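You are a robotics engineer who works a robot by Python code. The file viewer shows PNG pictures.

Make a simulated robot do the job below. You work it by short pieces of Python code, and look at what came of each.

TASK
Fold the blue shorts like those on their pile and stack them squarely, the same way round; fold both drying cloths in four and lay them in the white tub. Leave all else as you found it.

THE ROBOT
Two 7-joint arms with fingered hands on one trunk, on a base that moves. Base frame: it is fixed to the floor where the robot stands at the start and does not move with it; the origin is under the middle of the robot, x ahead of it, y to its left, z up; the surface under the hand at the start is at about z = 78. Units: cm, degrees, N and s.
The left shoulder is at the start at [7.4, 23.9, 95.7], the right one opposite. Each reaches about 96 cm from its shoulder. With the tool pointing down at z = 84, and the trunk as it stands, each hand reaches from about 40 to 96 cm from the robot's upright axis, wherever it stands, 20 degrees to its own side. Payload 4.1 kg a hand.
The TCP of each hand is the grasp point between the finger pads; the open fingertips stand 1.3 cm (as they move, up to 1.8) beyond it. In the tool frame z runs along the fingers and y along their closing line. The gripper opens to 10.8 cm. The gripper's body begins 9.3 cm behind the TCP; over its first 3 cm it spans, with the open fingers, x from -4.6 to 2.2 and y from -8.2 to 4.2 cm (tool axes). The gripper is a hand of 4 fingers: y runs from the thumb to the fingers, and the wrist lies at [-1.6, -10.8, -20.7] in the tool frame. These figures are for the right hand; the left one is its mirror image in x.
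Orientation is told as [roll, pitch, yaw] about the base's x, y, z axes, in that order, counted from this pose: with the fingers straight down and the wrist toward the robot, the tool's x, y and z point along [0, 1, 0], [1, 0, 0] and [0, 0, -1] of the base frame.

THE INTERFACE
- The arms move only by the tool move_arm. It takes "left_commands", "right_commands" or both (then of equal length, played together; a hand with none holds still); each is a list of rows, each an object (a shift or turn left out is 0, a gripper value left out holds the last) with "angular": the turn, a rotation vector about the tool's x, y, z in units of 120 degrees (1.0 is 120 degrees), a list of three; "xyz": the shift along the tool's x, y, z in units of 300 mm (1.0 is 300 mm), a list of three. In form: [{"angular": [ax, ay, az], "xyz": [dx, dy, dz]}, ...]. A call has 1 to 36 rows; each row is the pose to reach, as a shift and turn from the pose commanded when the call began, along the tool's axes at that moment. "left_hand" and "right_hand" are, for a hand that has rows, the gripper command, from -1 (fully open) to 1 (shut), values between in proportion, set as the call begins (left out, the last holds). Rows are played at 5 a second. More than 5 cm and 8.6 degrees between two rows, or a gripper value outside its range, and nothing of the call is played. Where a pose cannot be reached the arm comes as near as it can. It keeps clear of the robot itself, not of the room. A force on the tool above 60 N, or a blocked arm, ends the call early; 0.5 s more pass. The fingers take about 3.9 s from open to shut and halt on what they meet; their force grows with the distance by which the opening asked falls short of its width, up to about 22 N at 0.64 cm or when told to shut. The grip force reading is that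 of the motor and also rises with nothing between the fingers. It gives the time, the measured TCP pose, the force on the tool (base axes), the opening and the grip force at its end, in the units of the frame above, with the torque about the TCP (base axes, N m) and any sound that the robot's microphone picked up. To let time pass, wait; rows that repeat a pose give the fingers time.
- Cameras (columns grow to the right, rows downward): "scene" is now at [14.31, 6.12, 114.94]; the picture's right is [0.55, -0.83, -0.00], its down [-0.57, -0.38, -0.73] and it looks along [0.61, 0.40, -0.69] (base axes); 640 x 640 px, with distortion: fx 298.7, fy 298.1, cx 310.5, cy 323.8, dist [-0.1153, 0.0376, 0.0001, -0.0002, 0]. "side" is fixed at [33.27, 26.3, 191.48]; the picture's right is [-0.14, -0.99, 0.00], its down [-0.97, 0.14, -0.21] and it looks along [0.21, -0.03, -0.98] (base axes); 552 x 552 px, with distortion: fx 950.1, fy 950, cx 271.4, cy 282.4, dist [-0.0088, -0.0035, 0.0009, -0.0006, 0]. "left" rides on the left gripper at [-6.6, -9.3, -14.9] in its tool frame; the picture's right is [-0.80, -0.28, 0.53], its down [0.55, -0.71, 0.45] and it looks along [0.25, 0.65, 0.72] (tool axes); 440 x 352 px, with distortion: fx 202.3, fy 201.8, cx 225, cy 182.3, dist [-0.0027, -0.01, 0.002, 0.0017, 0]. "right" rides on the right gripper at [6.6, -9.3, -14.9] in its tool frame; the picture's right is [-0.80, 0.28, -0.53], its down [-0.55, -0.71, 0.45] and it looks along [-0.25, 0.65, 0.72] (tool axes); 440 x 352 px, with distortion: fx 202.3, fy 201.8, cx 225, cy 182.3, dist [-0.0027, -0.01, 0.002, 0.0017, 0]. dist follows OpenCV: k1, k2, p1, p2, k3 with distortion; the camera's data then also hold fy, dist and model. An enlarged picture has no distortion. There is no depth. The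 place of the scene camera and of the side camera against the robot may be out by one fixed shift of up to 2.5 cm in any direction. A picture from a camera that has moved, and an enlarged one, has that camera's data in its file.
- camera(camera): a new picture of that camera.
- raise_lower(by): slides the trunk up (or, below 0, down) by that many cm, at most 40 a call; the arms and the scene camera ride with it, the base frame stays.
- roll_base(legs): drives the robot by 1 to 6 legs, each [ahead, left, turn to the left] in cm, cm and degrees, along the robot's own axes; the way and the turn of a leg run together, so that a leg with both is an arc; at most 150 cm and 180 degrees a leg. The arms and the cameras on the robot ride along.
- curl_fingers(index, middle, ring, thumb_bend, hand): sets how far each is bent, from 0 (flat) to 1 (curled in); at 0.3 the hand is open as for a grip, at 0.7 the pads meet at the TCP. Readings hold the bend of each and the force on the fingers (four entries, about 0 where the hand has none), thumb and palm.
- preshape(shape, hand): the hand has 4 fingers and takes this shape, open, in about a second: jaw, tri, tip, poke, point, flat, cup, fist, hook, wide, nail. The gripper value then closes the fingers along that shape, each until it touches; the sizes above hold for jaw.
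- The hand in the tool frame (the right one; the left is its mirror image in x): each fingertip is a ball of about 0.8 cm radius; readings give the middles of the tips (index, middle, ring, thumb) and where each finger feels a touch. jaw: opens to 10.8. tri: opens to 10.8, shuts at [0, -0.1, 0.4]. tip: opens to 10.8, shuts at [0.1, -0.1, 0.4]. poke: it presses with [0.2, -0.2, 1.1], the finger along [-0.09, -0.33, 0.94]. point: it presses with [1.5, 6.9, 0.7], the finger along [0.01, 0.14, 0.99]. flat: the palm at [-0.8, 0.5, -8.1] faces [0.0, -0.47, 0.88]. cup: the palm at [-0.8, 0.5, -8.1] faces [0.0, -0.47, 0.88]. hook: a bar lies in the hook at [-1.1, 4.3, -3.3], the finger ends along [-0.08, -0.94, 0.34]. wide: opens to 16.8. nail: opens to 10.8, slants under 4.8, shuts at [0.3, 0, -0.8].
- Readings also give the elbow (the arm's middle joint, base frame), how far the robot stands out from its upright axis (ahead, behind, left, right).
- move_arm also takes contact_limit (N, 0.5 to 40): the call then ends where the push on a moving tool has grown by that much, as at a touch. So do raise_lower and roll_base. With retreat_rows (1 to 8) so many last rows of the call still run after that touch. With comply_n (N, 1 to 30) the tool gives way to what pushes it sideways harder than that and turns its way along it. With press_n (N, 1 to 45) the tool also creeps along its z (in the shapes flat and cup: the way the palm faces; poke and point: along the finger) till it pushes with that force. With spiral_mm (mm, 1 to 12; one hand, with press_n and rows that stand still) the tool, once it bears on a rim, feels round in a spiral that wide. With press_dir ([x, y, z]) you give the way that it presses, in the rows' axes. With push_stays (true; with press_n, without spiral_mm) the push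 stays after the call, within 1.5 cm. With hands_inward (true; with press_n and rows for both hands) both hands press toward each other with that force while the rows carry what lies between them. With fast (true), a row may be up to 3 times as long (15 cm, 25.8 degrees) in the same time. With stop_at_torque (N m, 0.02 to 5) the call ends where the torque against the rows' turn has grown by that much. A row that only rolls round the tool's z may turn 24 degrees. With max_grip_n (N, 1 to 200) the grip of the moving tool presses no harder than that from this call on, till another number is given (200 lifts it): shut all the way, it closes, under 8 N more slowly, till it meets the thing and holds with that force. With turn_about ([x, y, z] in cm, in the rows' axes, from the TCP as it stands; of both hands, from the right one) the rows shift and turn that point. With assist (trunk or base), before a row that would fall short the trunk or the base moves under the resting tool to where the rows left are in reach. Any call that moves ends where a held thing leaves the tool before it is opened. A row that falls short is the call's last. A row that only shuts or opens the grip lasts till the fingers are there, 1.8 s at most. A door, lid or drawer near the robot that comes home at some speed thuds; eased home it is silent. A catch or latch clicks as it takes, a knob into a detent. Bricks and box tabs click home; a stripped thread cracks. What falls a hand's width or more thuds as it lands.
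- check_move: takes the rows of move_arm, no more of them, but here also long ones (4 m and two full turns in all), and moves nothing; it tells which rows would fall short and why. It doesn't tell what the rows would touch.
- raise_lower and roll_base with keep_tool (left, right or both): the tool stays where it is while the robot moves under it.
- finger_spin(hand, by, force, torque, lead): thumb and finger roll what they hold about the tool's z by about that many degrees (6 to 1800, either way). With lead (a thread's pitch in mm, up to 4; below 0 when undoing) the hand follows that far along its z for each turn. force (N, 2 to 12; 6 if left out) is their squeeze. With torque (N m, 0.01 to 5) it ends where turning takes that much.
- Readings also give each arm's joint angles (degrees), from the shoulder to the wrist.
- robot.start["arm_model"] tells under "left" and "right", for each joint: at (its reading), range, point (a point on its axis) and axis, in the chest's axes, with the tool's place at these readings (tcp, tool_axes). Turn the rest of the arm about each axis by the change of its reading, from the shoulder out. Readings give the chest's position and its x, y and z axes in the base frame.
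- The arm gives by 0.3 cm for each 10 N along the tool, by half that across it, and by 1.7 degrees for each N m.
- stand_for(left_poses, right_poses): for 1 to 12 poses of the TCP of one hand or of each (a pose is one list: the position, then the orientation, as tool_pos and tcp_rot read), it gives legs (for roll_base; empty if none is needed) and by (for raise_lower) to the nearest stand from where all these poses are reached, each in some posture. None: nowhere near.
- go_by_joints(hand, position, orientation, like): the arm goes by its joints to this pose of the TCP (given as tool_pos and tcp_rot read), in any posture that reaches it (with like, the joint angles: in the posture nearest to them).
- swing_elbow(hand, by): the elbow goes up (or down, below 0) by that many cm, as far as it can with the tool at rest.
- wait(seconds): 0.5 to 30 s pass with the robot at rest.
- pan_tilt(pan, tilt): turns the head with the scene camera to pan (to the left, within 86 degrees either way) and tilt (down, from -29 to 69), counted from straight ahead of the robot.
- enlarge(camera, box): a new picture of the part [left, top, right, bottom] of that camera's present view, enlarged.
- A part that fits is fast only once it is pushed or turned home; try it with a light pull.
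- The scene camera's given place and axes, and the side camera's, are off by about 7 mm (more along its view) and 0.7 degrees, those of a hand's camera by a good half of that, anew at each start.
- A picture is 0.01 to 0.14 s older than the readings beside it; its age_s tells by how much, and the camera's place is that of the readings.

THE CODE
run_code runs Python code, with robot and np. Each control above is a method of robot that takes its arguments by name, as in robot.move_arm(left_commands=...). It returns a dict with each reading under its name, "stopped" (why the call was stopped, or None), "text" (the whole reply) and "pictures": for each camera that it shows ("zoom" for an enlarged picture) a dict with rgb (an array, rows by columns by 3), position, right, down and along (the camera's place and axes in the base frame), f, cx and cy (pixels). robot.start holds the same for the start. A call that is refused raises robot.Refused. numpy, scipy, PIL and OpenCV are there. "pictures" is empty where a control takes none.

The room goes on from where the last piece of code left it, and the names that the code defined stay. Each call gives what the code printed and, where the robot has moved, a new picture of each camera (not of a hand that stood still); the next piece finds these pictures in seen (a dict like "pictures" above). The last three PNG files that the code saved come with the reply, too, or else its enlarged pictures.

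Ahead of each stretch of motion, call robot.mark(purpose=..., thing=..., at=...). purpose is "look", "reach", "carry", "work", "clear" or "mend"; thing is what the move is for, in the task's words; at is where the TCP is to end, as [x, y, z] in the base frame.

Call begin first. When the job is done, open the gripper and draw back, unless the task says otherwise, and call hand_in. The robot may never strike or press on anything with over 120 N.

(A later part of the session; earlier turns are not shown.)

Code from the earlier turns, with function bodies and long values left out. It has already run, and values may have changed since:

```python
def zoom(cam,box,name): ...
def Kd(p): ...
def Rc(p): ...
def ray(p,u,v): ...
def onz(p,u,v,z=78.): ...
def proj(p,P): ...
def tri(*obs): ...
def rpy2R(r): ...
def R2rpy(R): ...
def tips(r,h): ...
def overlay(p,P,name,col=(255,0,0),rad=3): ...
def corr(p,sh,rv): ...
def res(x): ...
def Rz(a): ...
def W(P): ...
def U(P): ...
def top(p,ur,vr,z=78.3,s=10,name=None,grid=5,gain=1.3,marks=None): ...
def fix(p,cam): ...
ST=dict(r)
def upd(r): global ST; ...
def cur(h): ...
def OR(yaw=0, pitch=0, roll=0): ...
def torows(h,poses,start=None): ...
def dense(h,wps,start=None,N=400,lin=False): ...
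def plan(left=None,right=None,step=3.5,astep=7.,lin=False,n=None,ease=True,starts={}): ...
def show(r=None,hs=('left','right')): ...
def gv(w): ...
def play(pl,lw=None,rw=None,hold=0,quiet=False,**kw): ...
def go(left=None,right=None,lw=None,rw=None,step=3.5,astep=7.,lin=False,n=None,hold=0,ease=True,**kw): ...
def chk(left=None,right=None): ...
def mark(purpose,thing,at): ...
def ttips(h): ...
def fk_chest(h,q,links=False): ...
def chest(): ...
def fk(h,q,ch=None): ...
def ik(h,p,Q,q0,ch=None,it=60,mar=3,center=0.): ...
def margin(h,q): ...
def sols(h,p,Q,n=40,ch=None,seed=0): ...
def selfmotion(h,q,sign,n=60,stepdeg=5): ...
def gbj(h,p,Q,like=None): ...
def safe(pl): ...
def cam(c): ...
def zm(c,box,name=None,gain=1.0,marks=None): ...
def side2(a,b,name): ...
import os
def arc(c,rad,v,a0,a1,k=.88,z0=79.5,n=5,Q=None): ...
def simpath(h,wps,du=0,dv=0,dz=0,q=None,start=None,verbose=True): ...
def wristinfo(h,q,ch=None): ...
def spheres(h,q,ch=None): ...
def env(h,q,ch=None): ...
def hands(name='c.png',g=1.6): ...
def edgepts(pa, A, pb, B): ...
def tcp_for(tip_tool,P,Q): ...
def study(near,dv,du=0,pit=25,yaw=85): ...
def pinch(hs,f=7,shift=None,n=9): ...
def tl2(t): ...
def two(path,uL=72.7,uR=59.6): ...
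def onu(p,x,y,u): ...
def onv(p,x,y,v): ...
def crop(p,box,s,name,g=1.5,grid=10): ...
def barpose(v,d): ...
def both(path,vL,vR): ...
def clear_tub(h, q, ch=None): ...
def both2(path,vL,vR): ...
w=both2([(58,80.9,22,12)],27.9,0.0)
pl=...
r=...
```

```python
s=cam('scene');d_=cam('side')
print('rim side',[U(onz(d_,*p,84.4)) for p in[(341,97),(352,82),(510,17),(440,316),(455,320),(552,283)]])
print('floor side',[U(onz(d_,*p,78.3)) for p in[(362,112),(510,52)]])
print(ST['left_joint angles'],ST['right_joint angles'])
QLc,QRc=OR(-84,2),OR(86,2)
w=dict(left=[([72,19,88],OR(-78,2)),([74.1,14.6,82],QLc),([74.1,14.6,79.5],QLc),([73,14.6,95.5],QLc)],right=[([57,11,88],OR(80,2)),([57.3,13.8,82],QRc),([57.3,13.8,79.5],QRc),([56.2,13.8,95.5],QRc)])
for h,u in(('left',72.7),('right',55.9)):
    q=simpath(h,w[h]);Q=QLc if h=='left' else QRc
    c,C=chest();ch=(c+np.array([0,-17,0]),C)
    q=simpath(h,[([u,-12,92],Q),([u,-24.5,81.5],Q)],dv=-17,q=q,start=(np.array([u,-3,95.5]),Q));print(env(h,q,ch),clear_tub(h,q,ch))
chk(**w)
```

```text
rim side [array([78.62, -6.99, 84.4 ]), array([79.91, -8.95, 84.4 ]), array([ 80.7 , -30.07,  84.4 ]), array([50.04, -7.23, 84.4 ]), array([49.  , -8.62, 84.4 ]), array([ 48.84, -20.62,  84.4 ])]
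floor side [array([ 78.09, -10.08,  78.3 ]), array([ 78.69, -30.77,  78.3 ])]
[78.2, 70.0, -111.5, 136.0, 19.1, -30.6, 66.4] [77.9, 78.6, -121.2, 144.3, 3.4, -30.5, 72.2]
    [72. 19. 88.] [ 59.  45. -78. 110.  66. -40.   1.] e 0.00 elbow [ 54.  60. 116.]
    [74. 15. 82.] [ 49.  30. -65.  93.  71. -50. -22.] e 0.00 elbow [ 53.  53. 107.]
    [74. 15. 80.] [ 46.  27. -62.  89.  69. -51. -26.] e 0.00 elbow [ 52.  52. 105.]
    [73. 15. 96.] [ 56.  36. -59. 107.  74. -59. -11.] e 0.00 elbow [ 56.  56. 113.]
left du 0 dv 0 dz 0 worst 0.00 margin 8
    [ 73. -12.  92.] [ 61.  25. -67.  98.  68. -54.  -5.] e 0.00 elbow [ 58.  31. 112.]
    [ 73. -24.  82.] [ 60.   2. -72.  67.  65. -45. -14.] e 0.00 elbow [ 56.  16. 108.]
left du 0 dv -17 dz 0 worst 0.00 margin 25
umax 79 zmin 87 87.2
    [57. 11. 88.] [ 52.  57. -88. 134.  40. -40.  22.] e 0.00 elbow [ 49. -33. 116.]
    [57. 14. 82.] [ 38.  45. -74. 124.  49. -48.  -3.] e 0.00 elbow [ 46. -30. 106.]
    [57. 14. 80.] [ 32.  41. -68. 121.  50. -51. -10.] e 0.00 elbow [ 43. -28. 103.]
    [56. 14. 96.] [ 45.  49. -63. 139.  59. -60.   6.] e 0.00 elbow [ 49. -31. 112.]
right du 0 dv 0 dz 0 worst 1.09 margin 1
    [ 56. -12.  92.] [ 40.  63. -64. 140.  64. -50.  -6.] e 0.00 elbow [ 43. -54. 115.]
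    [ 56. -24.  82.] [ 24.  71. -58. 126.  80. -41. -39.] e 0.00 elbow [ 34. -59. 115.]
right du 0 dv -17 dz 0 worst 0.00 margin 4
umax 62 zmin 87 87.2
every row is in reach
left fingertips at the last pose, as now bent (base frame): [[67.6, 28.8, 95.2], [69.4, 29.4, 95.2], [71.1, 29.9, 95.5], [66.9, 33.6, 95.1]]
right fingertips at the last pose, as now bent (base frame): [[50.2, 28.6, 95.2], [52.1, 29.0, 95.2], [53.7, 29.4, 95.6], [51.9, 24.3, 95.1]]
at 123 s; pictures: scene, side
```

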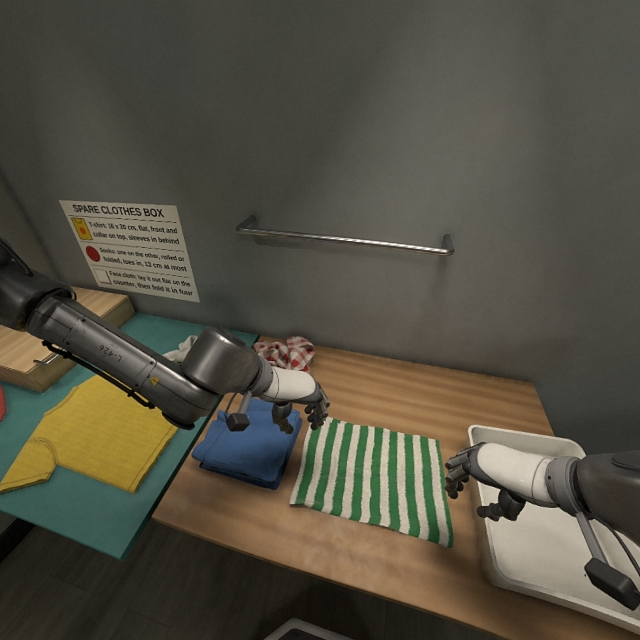

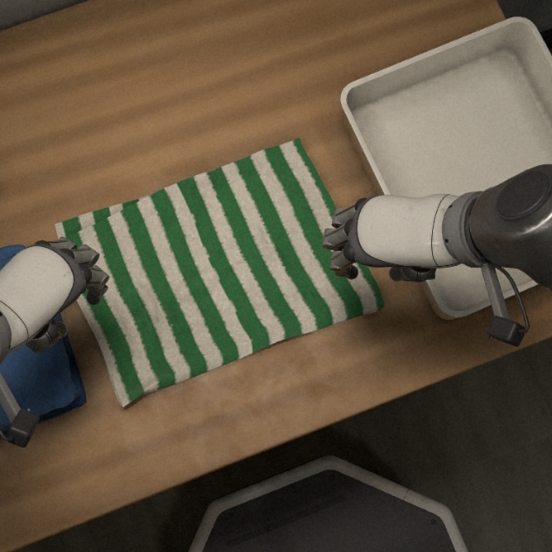

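```python
mark('reach','striped drying cloth',[74.3,14.6,79.5])
pl=plan(left=[([72,19,88],OR(-78,2)),([74.3,14.6,82],QLc),([74.3,14.6,80],QLc)],right=[([57.3,11,88],OR(80,2)),([57.3,13.8,82],QRc),([57.3,13.8,80],QRc)],step=3)
if safe(pl):
    r=play(pl,lw=3.0,rw=3.0)
    top(cam('side'),(48,95),(-10,38),s=16,name='d.png',marks=np.vstack([ttips('left'),ttips('right')]))
    if not r['stopped']:
        r=pinch(('left','right'),f=7)
        mark('carry','striped drying cloth',[72.7,-24.5,81.5])
        r=go(left=[([74.3,14.6,88],QLc)],right=[([57.3,13.8,88],QRc)],step=2)
zm('scene',[280,360,500,580],'a.png',1.5)
```

```text
left pos [74.42 14.65 80.04] rpy [  0.3  -1.9 -84. ] F [-0.01  0.82 -0.3 ] w 2.9 gf 0.1 [0.1, 0.0, 0.0, 0.1, 0.0, 0.1] elbow [ 61.68  47.   124.8 ]
right pos [57.31 13.82 80.04] rpy [ 0.  -2.1 86. ] F [1.98 0.55 0.8 ] w 2.93 gf 0.0 [0.0, 0.0, 0.0, 0.0, 0.0, 0.0] elbow [ 56.48 -25.18 120.5 ]
NOTE ["left joints allow a turn about the tool's z of: [80.0, -100.0]", "right joints allow a turn about the tool's z of: [120.0, -160.0]"]
left pos [74.41 14.63 79.41] rpy [  0.4  -1.6 -84. ] F [-0.49  0.53  7.  ] w 3.0 gf 0.0 [0.0, 0.1, 0.1, 0.0, 0.1, 0.0] elbow [ 61.7   46.69 124.3 ]
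right pos [57.27 13.91 79.51] rpy [ 0.  -2.1 86. ] F [ 1.33 -0.01  3.7 ] w 2.93 gf 0.1 [0.0, 0.0, 0.0, 0.1, 0.0, 0.1] elbow [ 56.43 -24.96 120.  ]
NOTE ["left joints allow a turn about the tool's z of: [80.0, -90.0]", "right joints allow a turn about the tool's z of: [120.0, -160.0]"]
left pos [74.38 14.62 79.39] rpy [  0.3  -1.9 -84. ] F [0.33 1.36 8.  ] w 0.0 gf 21.5 [0.1, 0.0, 0.0, 0.1, 0.1, 0.0] elbow [ 61.61  46.71 124.1 ]
right pos [57.28 13.87 79.35] rpy [-0.  -2.2 86. ] F [1.87 0.07 7.1 ] w 0.0 gf 21.8 [0.1, 0.0, 0.0, 0.0, 0.1, 0.0] elbow [ 56.31 -25.04 119.8 ]
NOTE ["left joints allow a turn about the tool's z of: [80.0, -100.0]", "right joints allow a turn about the tool's z of: [120.0, -160.0]"]
left pos [74.36 14.58 87.66] rpy [ -0.2  -1.9 -84. ] F [ 1.04  0.47 -0.5 ] w 0.0 gf 22.9 [0.0, 0.0, 0.0, 0.0, 0.0, 0.0] elbow [ 61.77  47.39 132.  ]
right pos [57.3  13.79 87.79] rpy [ 0.  -2.1 85.9] F [ 1.11  0.76 -2.1 ] w 0.0 gf 2.7 [0.0, 0.0, 0.0, 0.1, 0.1, 0.0] elbow [ 57.19 -25.66 127.7 ]
NOTE ["left joints allow a turn about the tool's z of: [180.0, -100.0]", "right joints allow a turn about the tool's z of: [130.0, -160.0]"]
at 133 s; pictures: scene, right, left, side, d.png, a.png
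```

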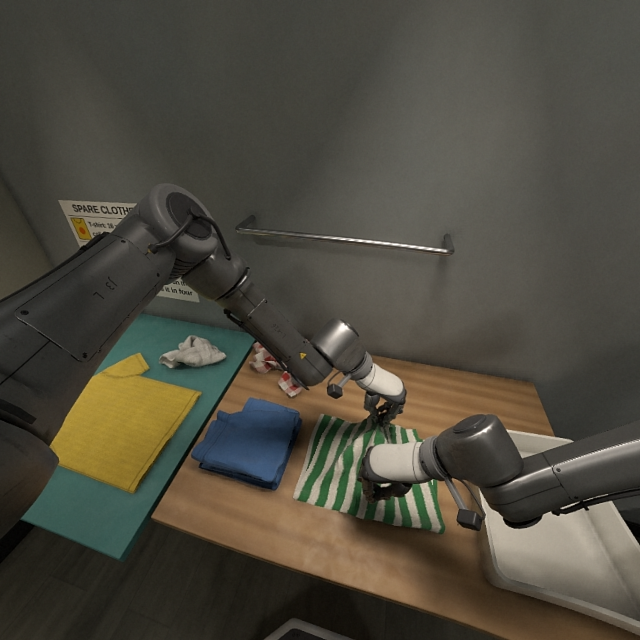

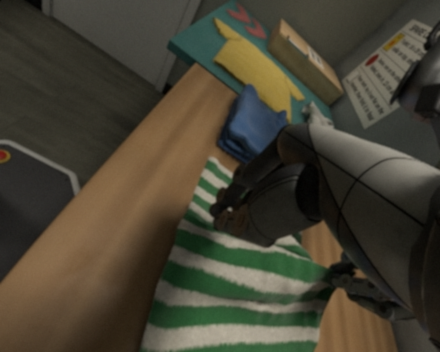

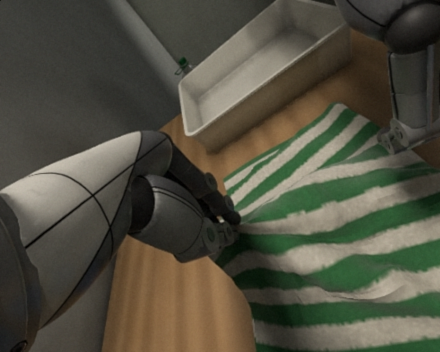

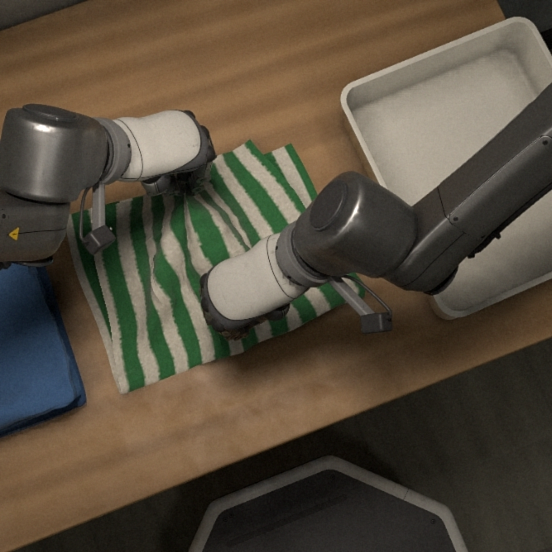

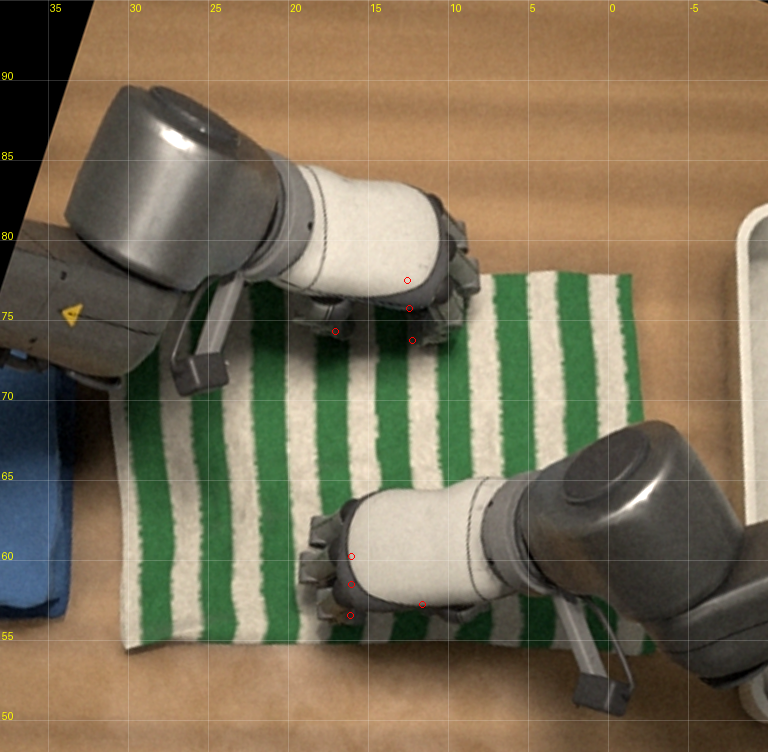

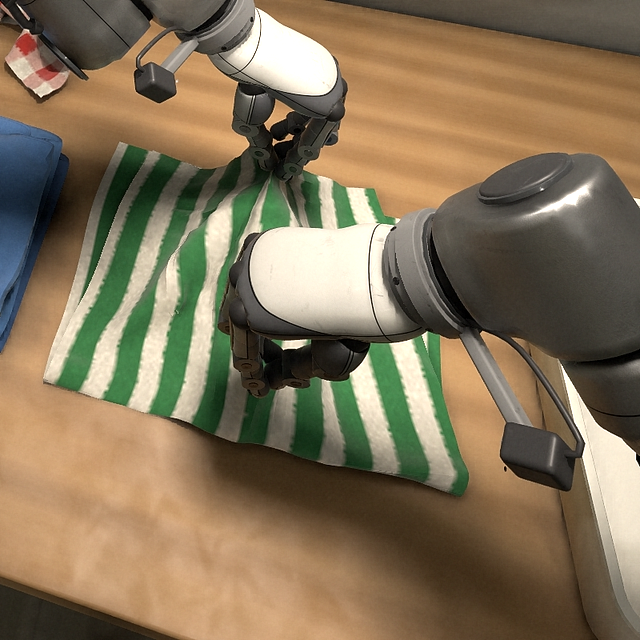

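```python
print(ST['right_fingertips'],ST['left_fingertips'],ST['right_bend'],ST['left_bend'])
top(cam('side'),(48,95),(-10,38),s=16,name='d.png')
zm('right',[120,150,400,352],'a.png',1.8);zm('left',[150,80,440,352],'b.png',1.8)
```

```text
[[1.02, 0.53, 0.57], [-1.0, -0.05, 0.23], [-2.65, 0.41, 0.02], [0.24, -0.27, 0.18]] [[-0.9, 0.41, 0.47], [0.98, 0.29, 0.27], [2.77, 0.0, 0.03], [-0.03, -0.83, 0.23]] [0.69, 0.72, 0.71, 0.7] [0.7, 0.71, 0.72, 0.7]
at 133 s; pictures: d.png, a.png, b.png
```

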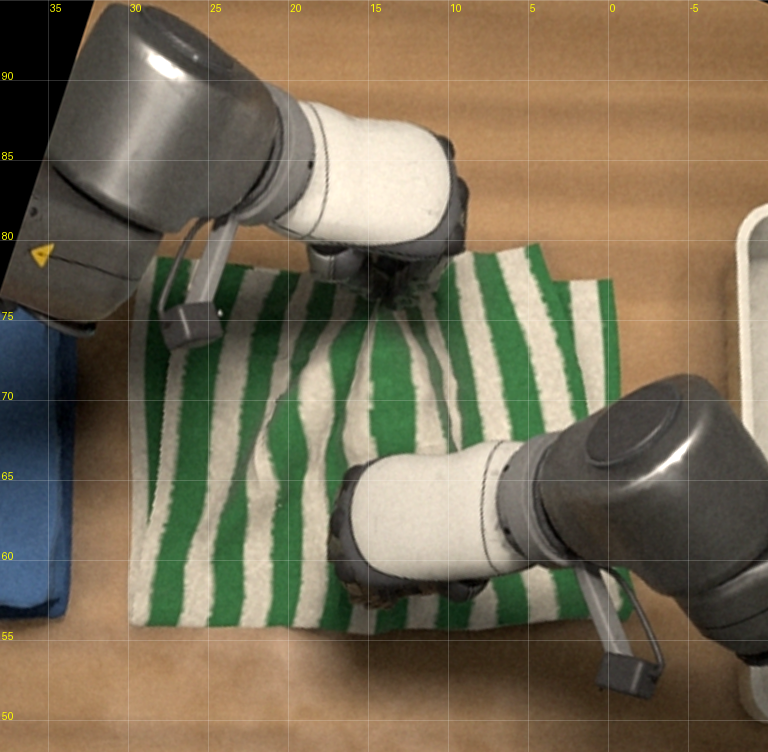

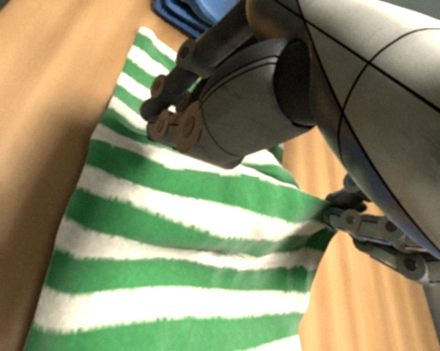

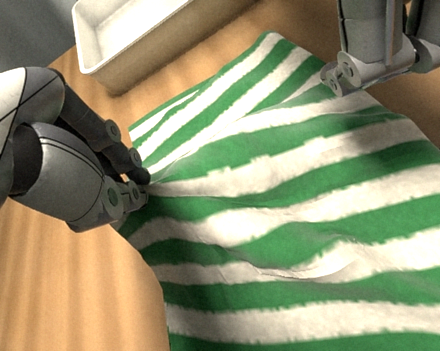

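```python
mark('mend','striped drying cloth',[74.8,14.6,80])
r=go(left=[([74.8,14.6,79.9],QLc)],right=[([58.3,13.9,83],QRc)],step=2,rw=5.5)
r=play({'left':[([74.8,14.6,79.8],QLc)]*10},lw=5.5)
print(ttips('left'),ttips('right'))
top(cam('side'),(48,95),(-10,38),s=16,name='d.png',marks=np.vstack([ttips('left'),ttips('right')]))
zm('scene',[280,360,500,580],'a.png',1.5)
```

```text
left pos [74.8  14.64 79.95] rpy [ -0.3  -1.9 -84. ] F [1.09 0.25 0.8 ] w 0.0 gf 22.0 [0.0, 0.1, 0.1, 0.0, 0.0, 0.1] elbow [ 61.73  46.37 124.9 ]
right pos [58.29 13.95 82.99] rpy [ 0.  -2.1 86. ] F [-0.51  2.18  2.  ] w 5.47 gf 0.1 [0.0, 0.1, 0.0, 0.0, 0.0, 0.0] elbow [ 57.14 -25.03 123.4 ]
NOTE ["left joints allow a turn about the tool's z of: [80.0, -80.0]", "right joints allow a turn about the tool's z of: [110.0, -160.0]"]
left pos [74.85 14.56 79.76] rpy [  0.3  -2.3 -84.1] F [0.21 0.46 0.  ] w 5.43 gf 0.0 [0.0, 0.1, 0.1, 0.1, 0.0, 0.0] elbow [ 61.61  46.71 124.4 ]
NOTE ["left joints allow a turn about the tool's z of: [80.0, -70.0]"]
[[74.38 10.94 79.52]
 [76.2  11.09 79.53]
 [78.01 11.48 79.93]
 [74.87 18.19 79.31]] [[57.65 17.45 82.6 ]
 [59.42 17.43 82.78]
 [61.26 17.36 83.09]
 [58.26 10.33 82.65]]
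at 137 s; pictures: scene, right, left, side, d.png, a.png
```

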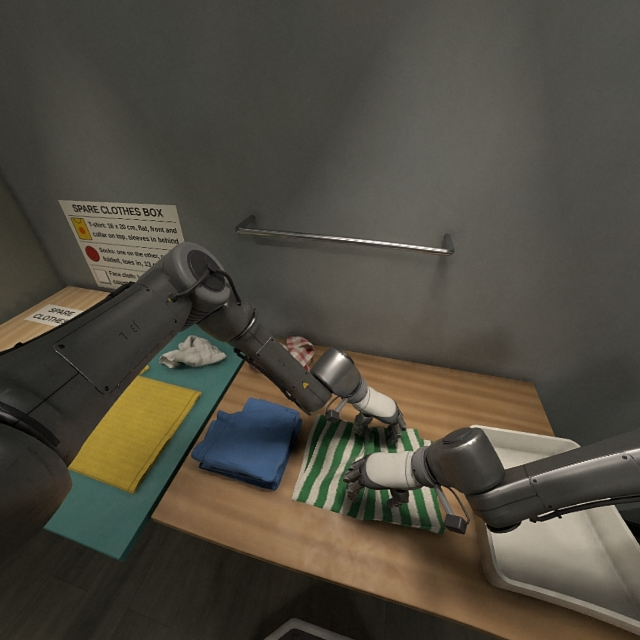

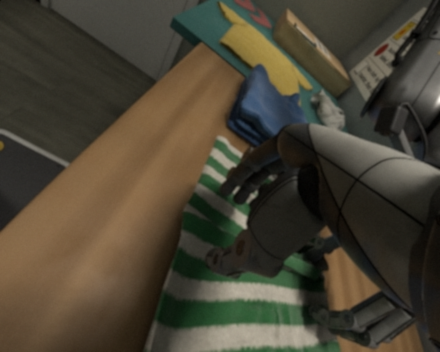

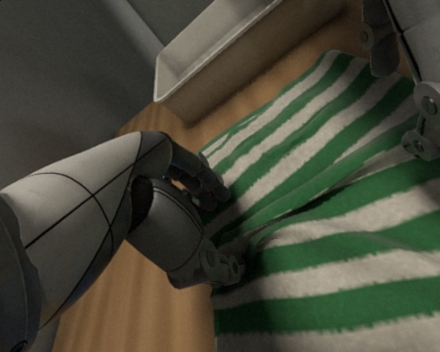

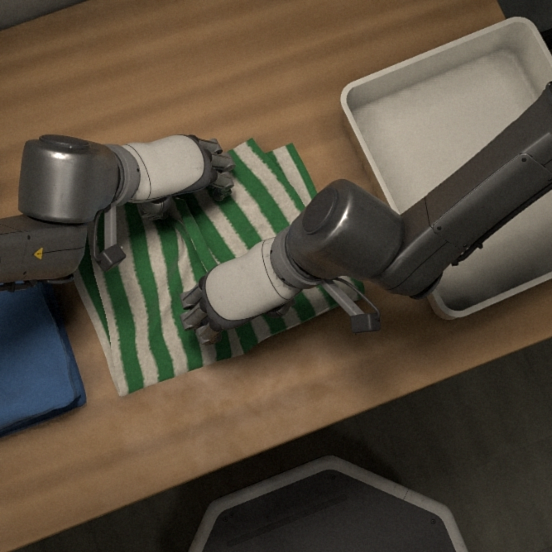

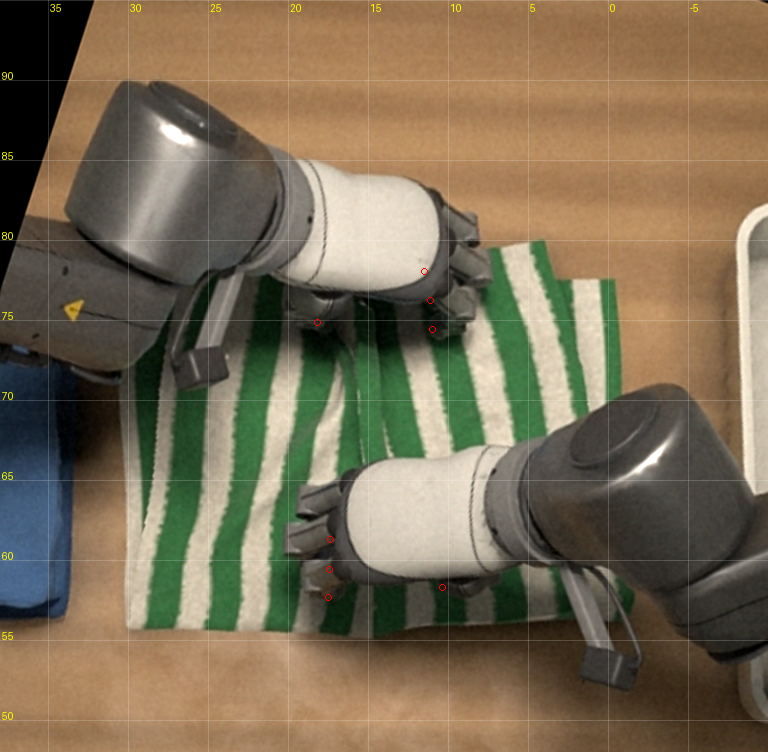

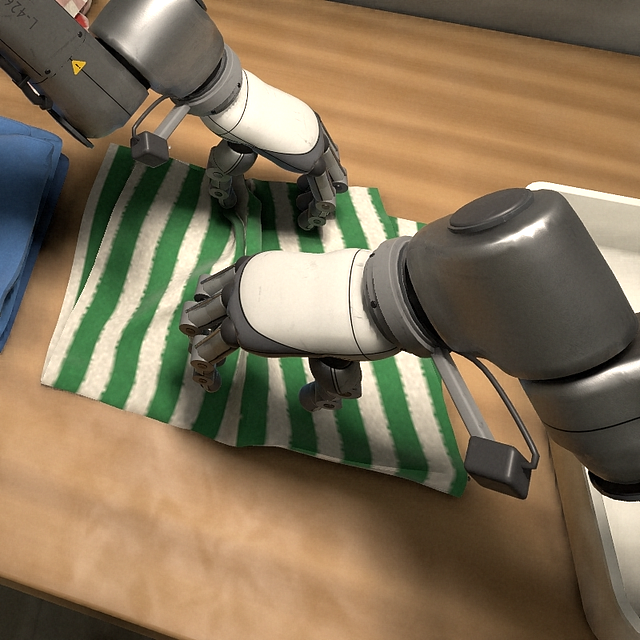

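```python
Q_=OR(-84,0)
r=play({'left':[([74.8,14.5,79.55],Q_)]*3},press_n=3)
p_=cur('left')[0]
r=play({'left':[(p_+np.array([0,-.5*min(1,(i+1)/8),0]),Q_) for i in range(11)]},lw=10.8,press_n=3)
print(ttips('left'))
top(cam('side'),(48,95),(-10,38),s=16,name='d.png',marks=np.vstack([ttips('left'),ttips('right')]))
zm('scene',[280,360,500,580],'a.png',1.5)
```

```text
left pos [74.78 14.46 79.43] rpy [ -0.2   0.  -84.1] F [-0.48 -0.3   3.5 ] w 5.53 gf 0.0 [0.1, 0.1, 0.1, 0.0, 0.0, 0.1] elbow [ 62.03  45.06 125.3 ]
NOTE ["left joints allow a turn about the tool's z of: [70.0, -70.0]"]
left pos [74.81 13.91 79.37] rpy [  0.2  -0.2 -83.8] F [ 0.14 -1.58  3.3 ] w 10.46 gf 0.1 [0.0, 0.1, 0.1, 0.0, 0.0, 0.0] elbow [ 62.01  44.97 124.9 ]
NOTE ["left joints allow a turn about the tool's z of: [70.0, -70.0]"]
[[74.62  7.76 78.95]
 [76.44  7.9  79.02]
 [78.24  8.01 79.36]
 [74.78 19.96 79.16]]
at 140 s; pictures: scene, left, side, d.png, a.png
```

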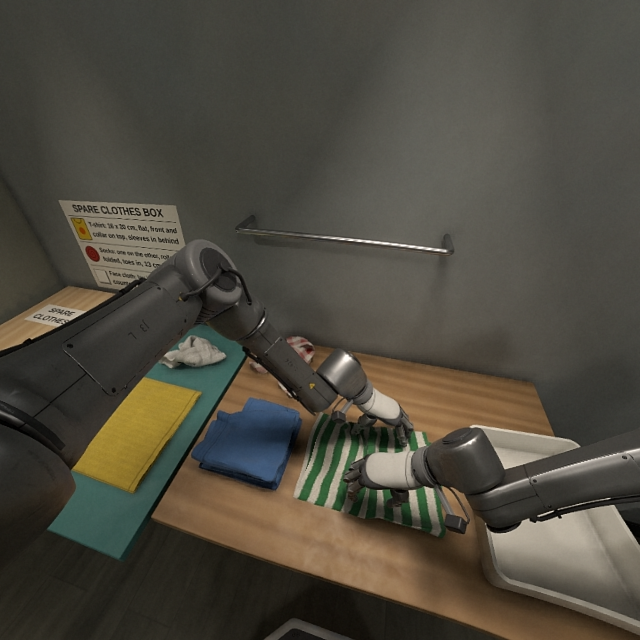

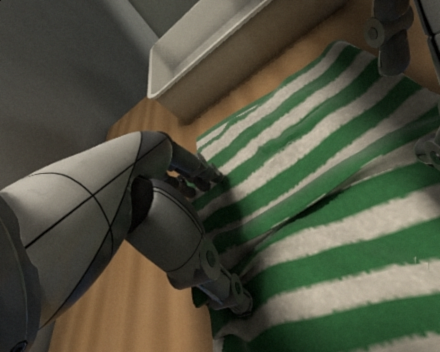

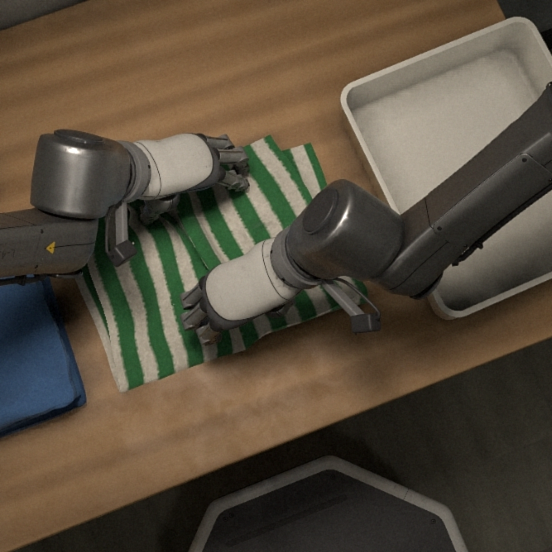

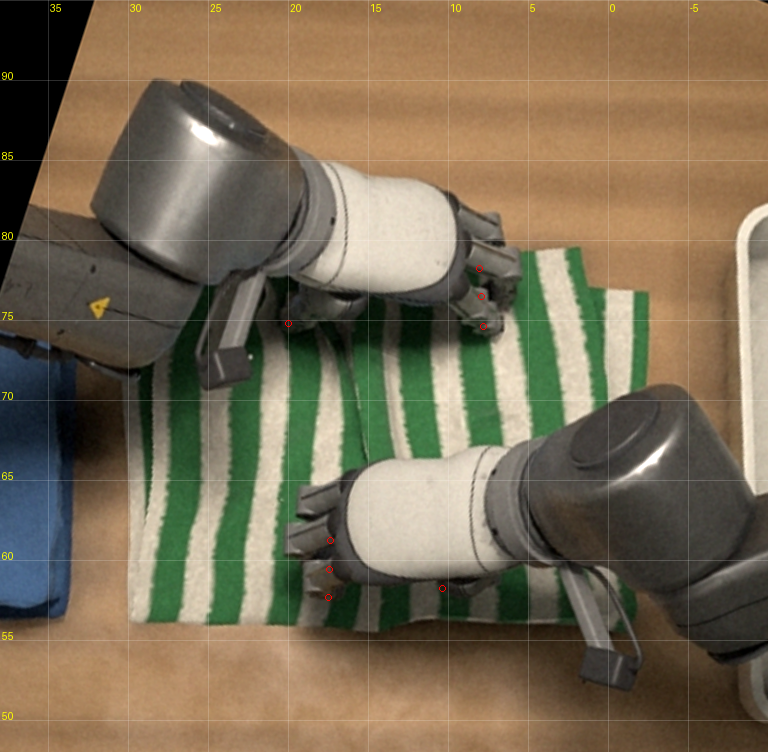

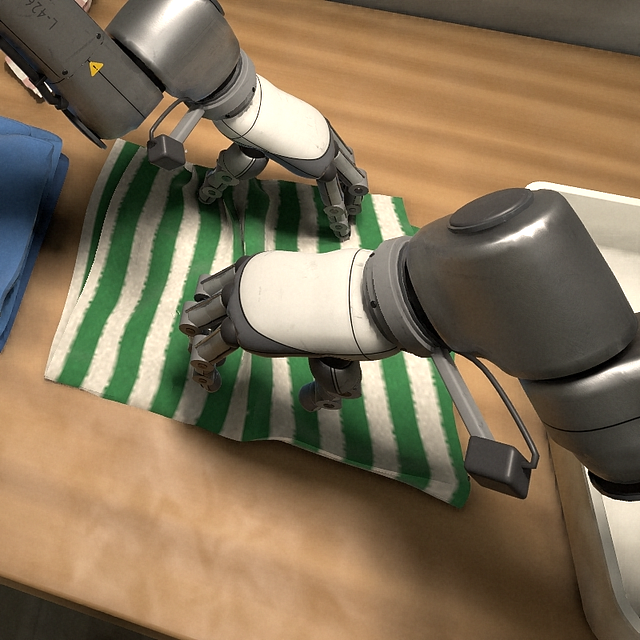

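```python
mark('mend','striped drying cloth',[73,24,79.5])
pl=plan(left=[([74.6,15,83],QLc),([73.5,24,83.5],OR(-70,2)),([73,24.3,81],OR(-70,2))],right=[([58.5,11,84],QRc),([66,6.5,84],OR(75,2)),([73.5,6.5,81],OR(70,2))],step=2.5)
r=play({h:v[:2] for h,v in pl.items()},quiet=True)
pl={h:v[2:] for h,v in pl.items()}
if safe(pl): r=play(pl,lw=2.0,rw=2.0,hold=4)
mk=np.vstack([ttips('left'),ttips('right')])
top(cam('side'),(50,88),(-8,36),s=14,name='_a.png',marks=mk);top(cam('scene'),(50,88),(-8,36),s=14,name='_b.png',marks=mk)
side2('_a.png','_b.png','c.png');os.remove('_a.png');os.remove('_b.png')
```

```text
NOTE ["left joints allow a turn about the tool's z of: [210.0, -110.0]", "right joints allow a turn about the tool's z of: [110.0, -170.0]"]
left pos [72.91 24.38 81.03] rpy [  0.3  -1.9 -70.3] F [ 0.1  -0.44  0.  ] w 2.04 gf 0.0 [0.0, 0.0, 0.0, 0.0, 0.0, 0.0] elbow [ 56.98  59.13 122.8 ]
right pos [73.51  6.57 80.99] rpy [-0.  -2.1 70. ] F [-1.96  1.7   1.9 ] w 1.85 gf 0.0 [0.0, 0.1, 0.0, 0.1, 0.0, 0.0] elbow [ 56.42 -26.3  123.9 ]
NOTE ["left joints allow a turn about the tool's z of: [300.0, -160.0]", "right joints allow a turn about the tool's z of: [160.0, -300.0]"]
at 144 s; pictures: scene, right, left, side, c.png
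```

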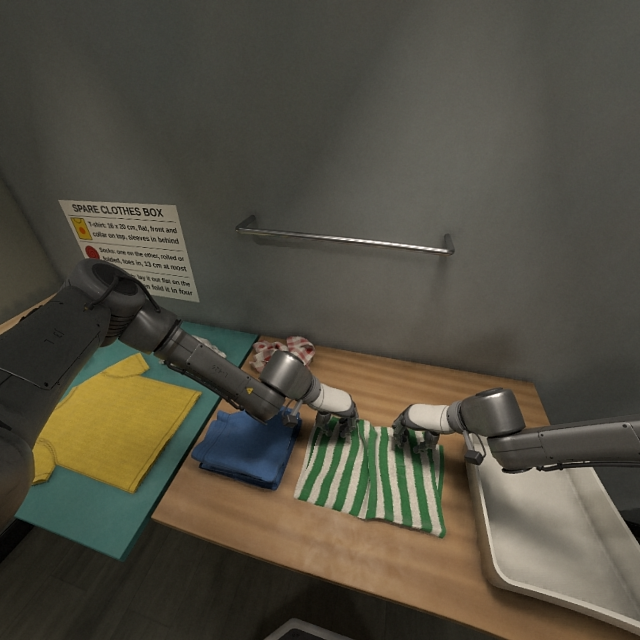

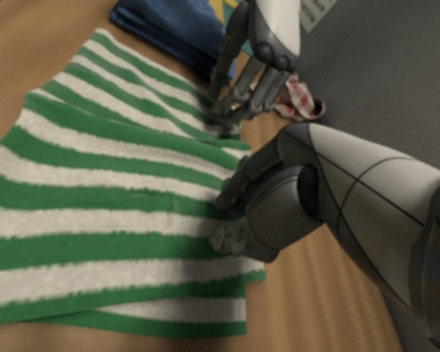

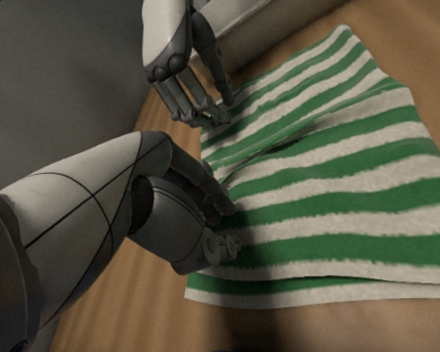

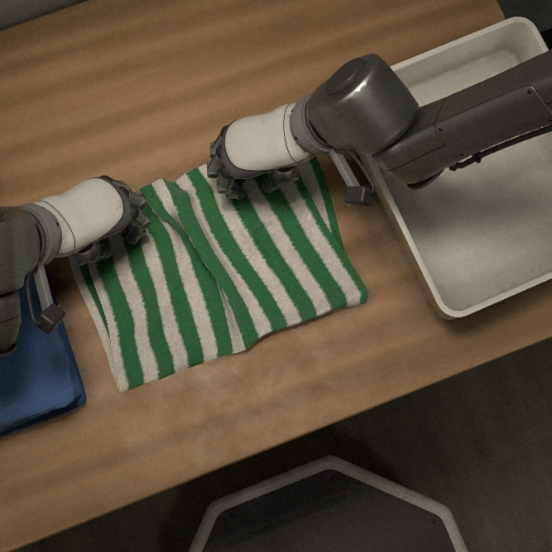

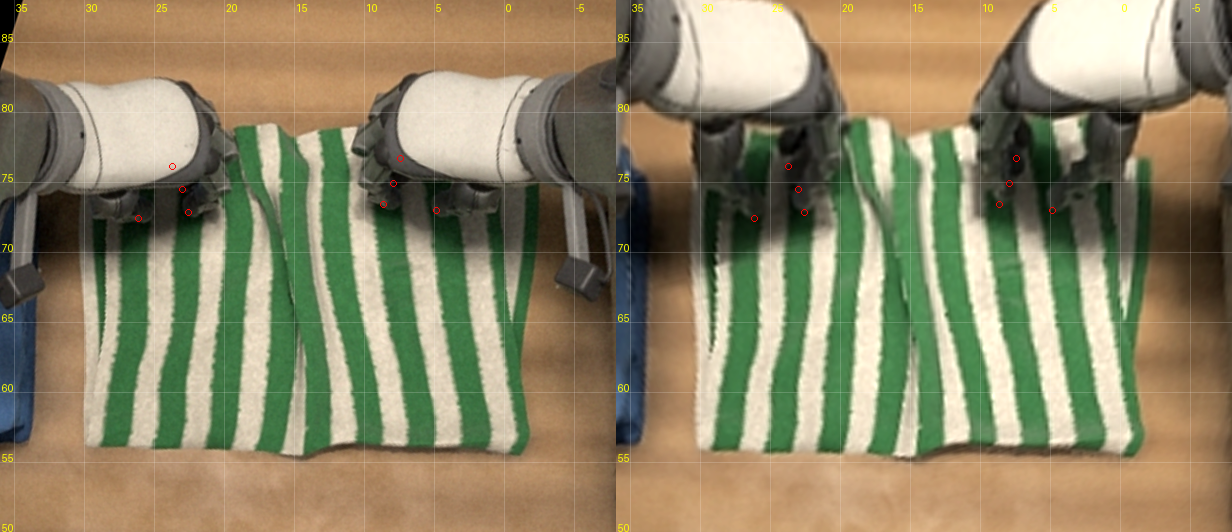

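```python
QL_,QR_=OR(-70,2),OR(70,2)
r=go(left=[([73,24.3,79.6],QL_)],right=[([73.5,6.5,79.6],QR_)],n=2,ease=False,quiet=True)
r=play({'left':[cur('left')]*4},press_n=9,push_stays=True)
r=play({'right':[cur('right')]*3},press_n=3,quiet=True)
p_=cur('right')[0]
r=play({'right':[(p_+np.array([-1.2,-3.3,0])*(i+1)/6,QR_) for i in range(6)]},press_n=3)
show()
mk=np.vstack([ttips('left'),ttips('right')])
top(cam('side'),(50,88),(-8,36),s=14,name='_a.png',marks=mk);top(cam('scene'),(50,88),(-8,36),s=14,name='_b.png',marks=mk)
side2('_a.png','_b.png','c.png');os.remove('_a.png');os.remove('_b.png')
```

```text
NOTE ["left joints allow a turn about the tool's z of: [300.0, -160.0]", "right joints allow a turn about the tool's z of: [170.0, -300.0]"]
left pos [73.05 24.23 79.43] rpy [ -0.1  -1.9 -69.8] F [-0.96  1.16 10.8 ] w 2.0 gf 0.1 [0.1, 0.0, 0.0, 0.1, 0.0, 0.1] elbow [ 57.06  58.6  121.4 ]
NOTE ["left joints allow a turn about the tool's z of: [300.0, -160.0]"]
NOTE ["right joints allow a turn about the tool's z of: [170.0, -300.0]"]
right pos [72.23  3.31 79.4 ] rpy [ 0.4 -1.8 70. ] F [1.17 4.45 3.  ] w 2.21 gf 0.1 [0.0, 0.1, 0.0, 0.0, 0.1, 0.0] elbow [ 55.01 -28.32 123.  ]
NOTE ["right joints allow a turn about the tool's z of: [160.0, -300.0]"]
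left pos [73.05 24.2  79.42] rpy [ -0.1  -2.  -69.8] F [-0.02 -0.1   9.2 ] w 2.04 gf 0.1 [0.0, 0.1, 0.0, 0.1, 0.0, 0.1] elbow [ 57.06  58.6  121.3 ]
right pos [72.23  3.31 79.4 ] rpy [ 0.4 -1.8 70. ] F [1.17 4.45 3.  ] w 2.21 gf 0.1 [0.0, 0.1, 0.0, 0.0, 0.1, 0.0] elbow [ 55.01 -28.32 123.  ]
at 148 s; pictures: scene, right, left, side, c.png
```

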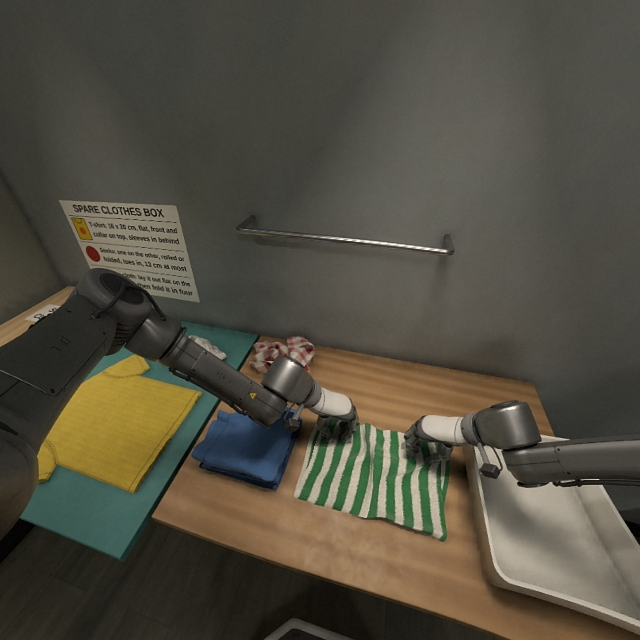

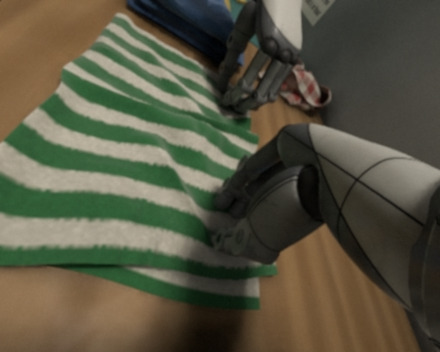

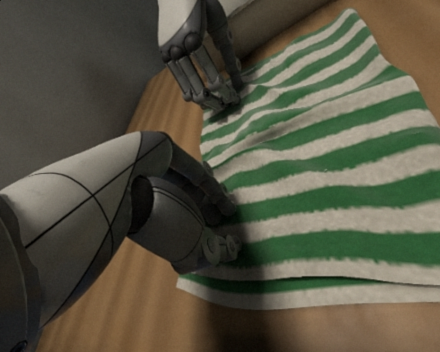

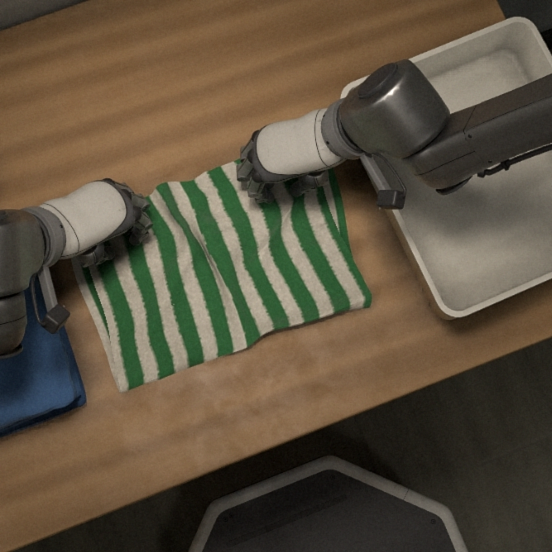

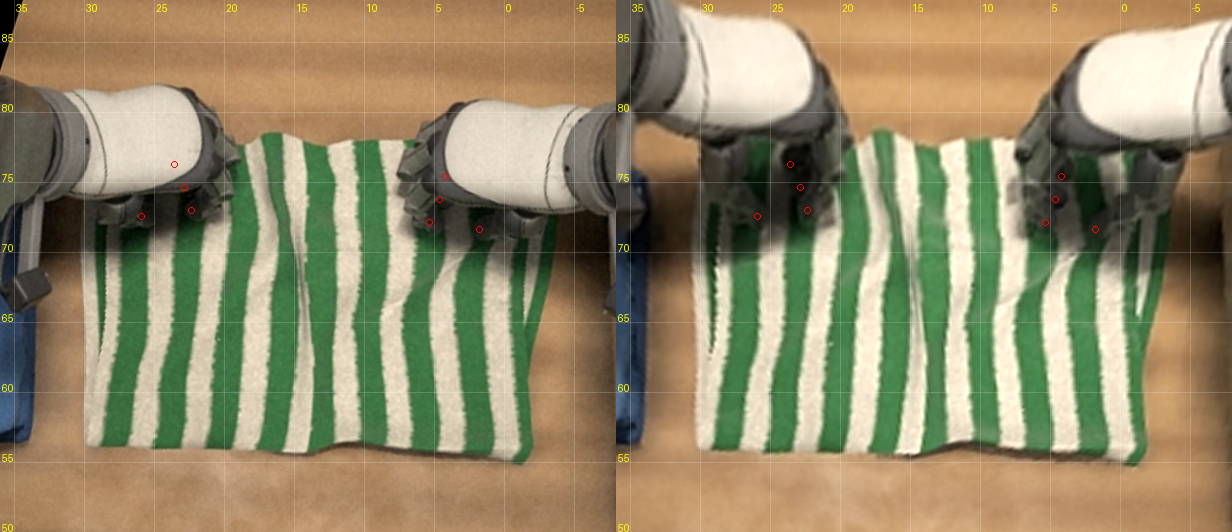

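```python
r=play({'right':[cur('right')]*3},press_n=9,push_stays=True,quiet=True)
r=play({'left':[cur('left')]*3},press_n=2.5,quiet=True)
p_=cur('left')[0]
r=play({'left':[(p_+np.array([-.3,3.2,0])*(i+1)/6,QL_) for i in range(6)]},press_n=2.5)
show()
mark('reach','striped drying cloth',[74.5,14.3,82])
r=go(left=[([73,27.2,83],QL_)],right=[([72,3.3,83],QR_)],n=2,ease=False,quiet=True)
top(cam('side'),(50,88),(-8,36),s=14,name='_a.png');top(cam('scene'),(50,88),(-8,36),s=14,name='_b.png')
side2('_a.png','_b.png','c.png');os.remove('_a.png');os.remove('_b.png')
```

```text
NOTE ["right joints allow a turn about the tool's z of: [170.0, -300.0]"]
NOTE ["left joints allow a turn about the tool's z of: [300.0, -160.0]"]
left pos [72.64 27.34 79.48] rpy [ -0.2  -2.2 -69.8] F [ 0.09 -1.36  3.7 ] w 2.09 gf 0.1 [0.1, 0.0, 0.0, 0.0, 0.1, 0.0] elbow [ 55.82  60.75 121.9 ]
NOTE ["left joints allow a turn about the tool's z of: [300.0, -160.0]"]
left pos [72.64 27.34 79.48] rpy [ -0.2  -2.2 -69.8] F [ 0.09 -1.36  3.7 ] w 2.09 gf 0.1 [0.1, 0.0, 0.0, 0.0, 0.1, 0.0] elbow [ 55.82  60.75 121.9 ]
right pos [72.24  3.33 79.32] rpy [ 0.4 -1.9 70. ] F [-0.81  3.9   9.7 ] w 1.46 gf 0.4 [0.0, 0.1, 0.1, 0.1, 0.0, 0.0] elbow [ 55.01 -28.32 122.89]
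NOTE ["left joints allow a turn about the tool's z of: [300.0, -160.0]", "right joints allow a turn about the tool's z of: [160.0, -300.0]"]
at 153 s; pictures: scene, right, left, side, c.png
```

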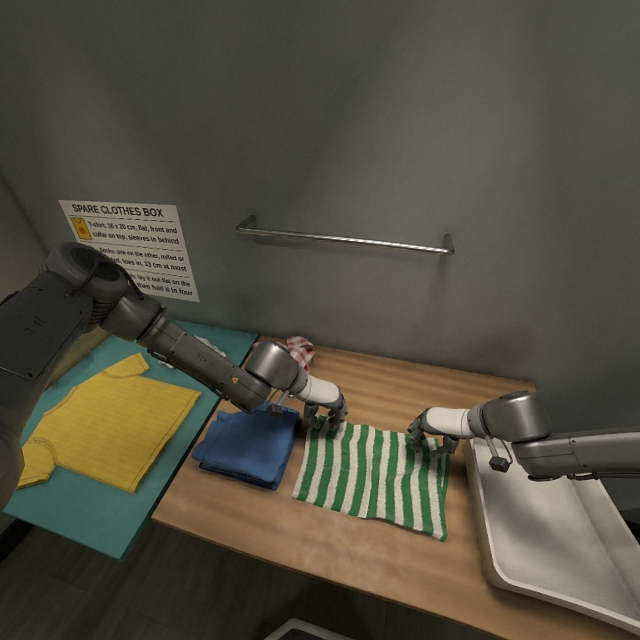

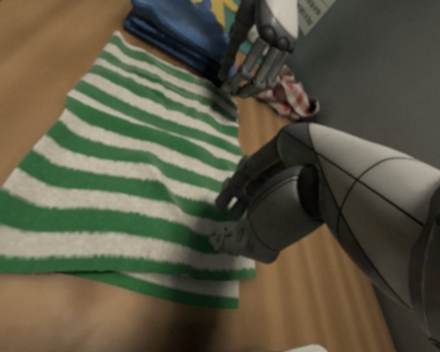

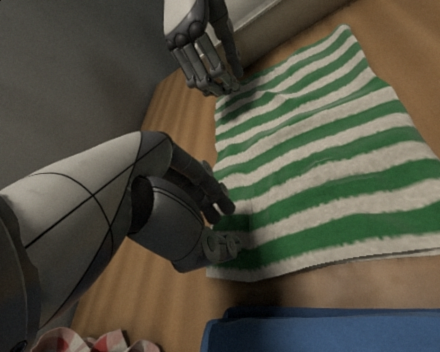

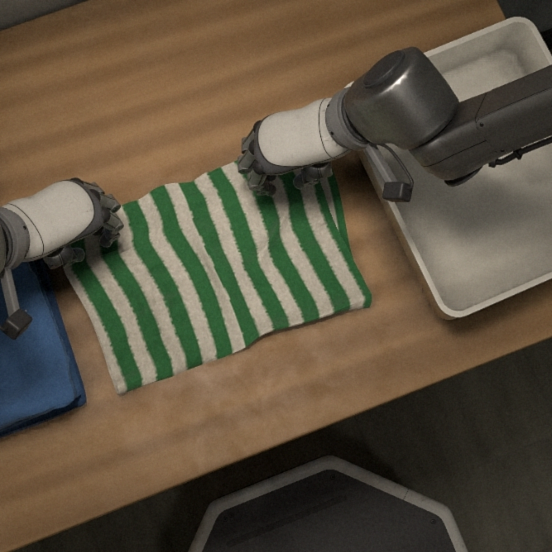

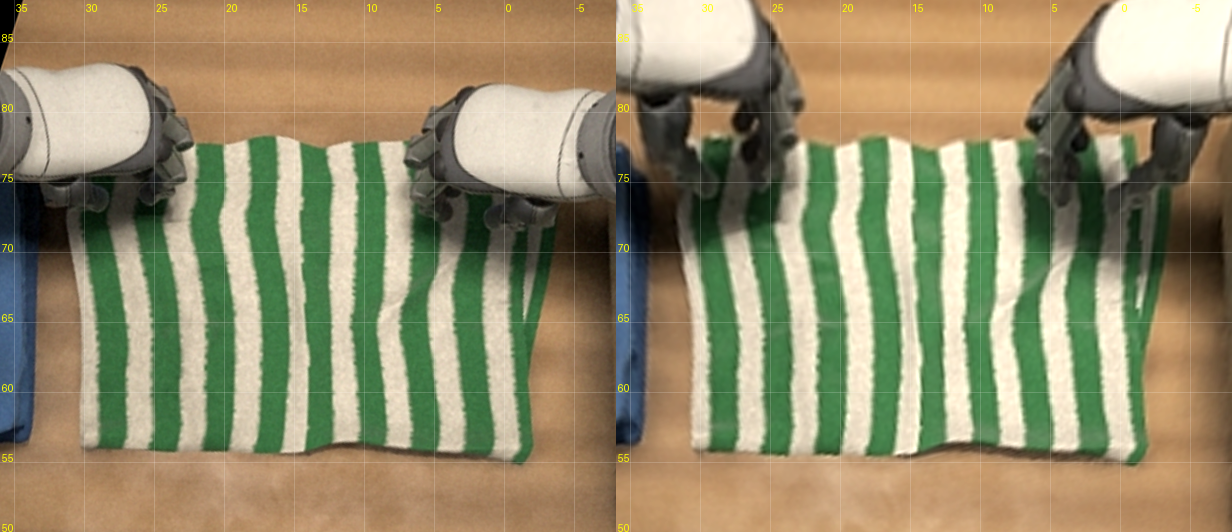

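```python
QLc,QRc=OR(-84,1),OR(86,1)
pl=plan(left=[([74.2,24,84],OR(-76,1)),([74.8,15.5,83],QLc),([74.6,14.4,80],QLc)],right=[([62,5,84],OR(80,1)),([58.6,13,83],QRc),([58.6,14.2,80],QRc)],step=2.5)
if safe(pl):
    r=play(pl,lw=6.0,rw=6.0)
    if not r['stopped']:
        hs=('left','right')
        r=play({h:[cur(h)]*7 for h in hs},press_n=10)
        print(ttips('left'),ttips('right'))
        r=play({h:[cur(h)]*14 for h in hs},lw=0,rw=0,press_n=10)
        print(ST['left_fingertips'],ST['right_fingertips'])
top(cam('side'),(50,88),(-8,36),s=14,name='_a.png');top(cam('scene'),(50,88),(-8,36),s=14,name='_b.png')
side2('_a.png','_b.png','c.png');os.remove('_a.png');os.remove('_b.png')
zm('left',[160,150,300,290],'_a.png',2.0);zm('right',[160,150,300,290],'_b.png',2.0);side2('_a.png','_b.png','d.png');os.remove('_a.png');os.remove('_b.png')
```

```text
left pos [74.61 14.28 80.01] rpy [ -0.1  -1.3 -83.8] F [ 0.21  0.46 -0.6 ] w 5.87 gf 0.1 [0.0, 0.0, 0.0, 0.0, 0.0, 0.0] elbow [ 61.86  46.03 125.1 ]
right pos [58.68 14.15 79.87] rpy [-0.1 -0.7 85.9] F [0.09 0.39 0.7 ] w 5.78 gf 0.1 [0.0, 0.0, 0.0, 0.0, 0.0, 0.0] elbow [ 57.03 -24.18 120.8 ]
NOTE ["left joints allow a turn about the tool's z of: [80.0, -90.0]", "right joints allow a turn about the tool's z of: [120.0, -110.0]"]
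left pos [74.61 14.28 79.4 ] rpy [  0.1  -1.  -83.8] F [0.79 1.56 9.9 ] w 6.02 gf 0.0 [0.0, 0.0, 0.0, 0.0, 0.0, 0.1] elbow [ 61.88  45.72 124.6 ]
right pos [58.66 14.28 79.36] rpy [-0.3 -0.6 85.8] F [-0.49  0.53 10.  ] w 5.98 gf 0.1 [0.1, 0.0, 0.0, 0.0, 0.1, 0.0] elbow [ 57.08 -23.99 120.4 ]
NOTE ["left joints allow a turn about the tool's z of: [70.0, -90.0]", "right joints allow a turn about the tool's z of: [120.0, -120.0]"]
[[74.09 10.47 79.05]
 [76.03 10.77 79.09]
 [77.79 10.78 79.33]
 [74.6  18.1  79.03]] [[58.06 18.06 79.01]
 [59.8  17.93 78.94]
 [61.75 17.82 79.47]
 [58.77 10.45 79.07]]
left pos [74.57 14.19 79.45] rpy [  0.2  -1.2 -83.9] F [-0.34  0.29  8.5 ] w 0.0 gf 21.2 [0.0, 0.0, 0.1, 0.0, 0.1, 0.0] elbow [ 61.81  45.84 124.5 ]
right pos [58.65 14.2  79.35] rpy [-0.2 -0.9 86. ] F [-1.44  0.45 10.  ] w 0.0 gf 22.3 [0.0, 0.1, 0.1, 0.1, 0.0, 0.1] elbow [ 56.96 -24.06 120.3 ]
NOTE ["left joints allow a turn about the tool's z of: [70.0, -90.0]", "right joints allow a turn about the tool's z of: [120.0, -110.0]"]
[[-1.02, -0.18, 0.31], [1.04, 0.13, 0.36], [2.83, -0.01, 0.12], [0.0, -1.63, 0.35]] [[0.89, -0.09, 0.27], [-1.08, 0.0, 0.44], [-2.74, 0.04, 0.11], [-0.02, -1.75, 0.3]]
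at 164 s; pictures: scene, right, left, side, c.png, d.png
```

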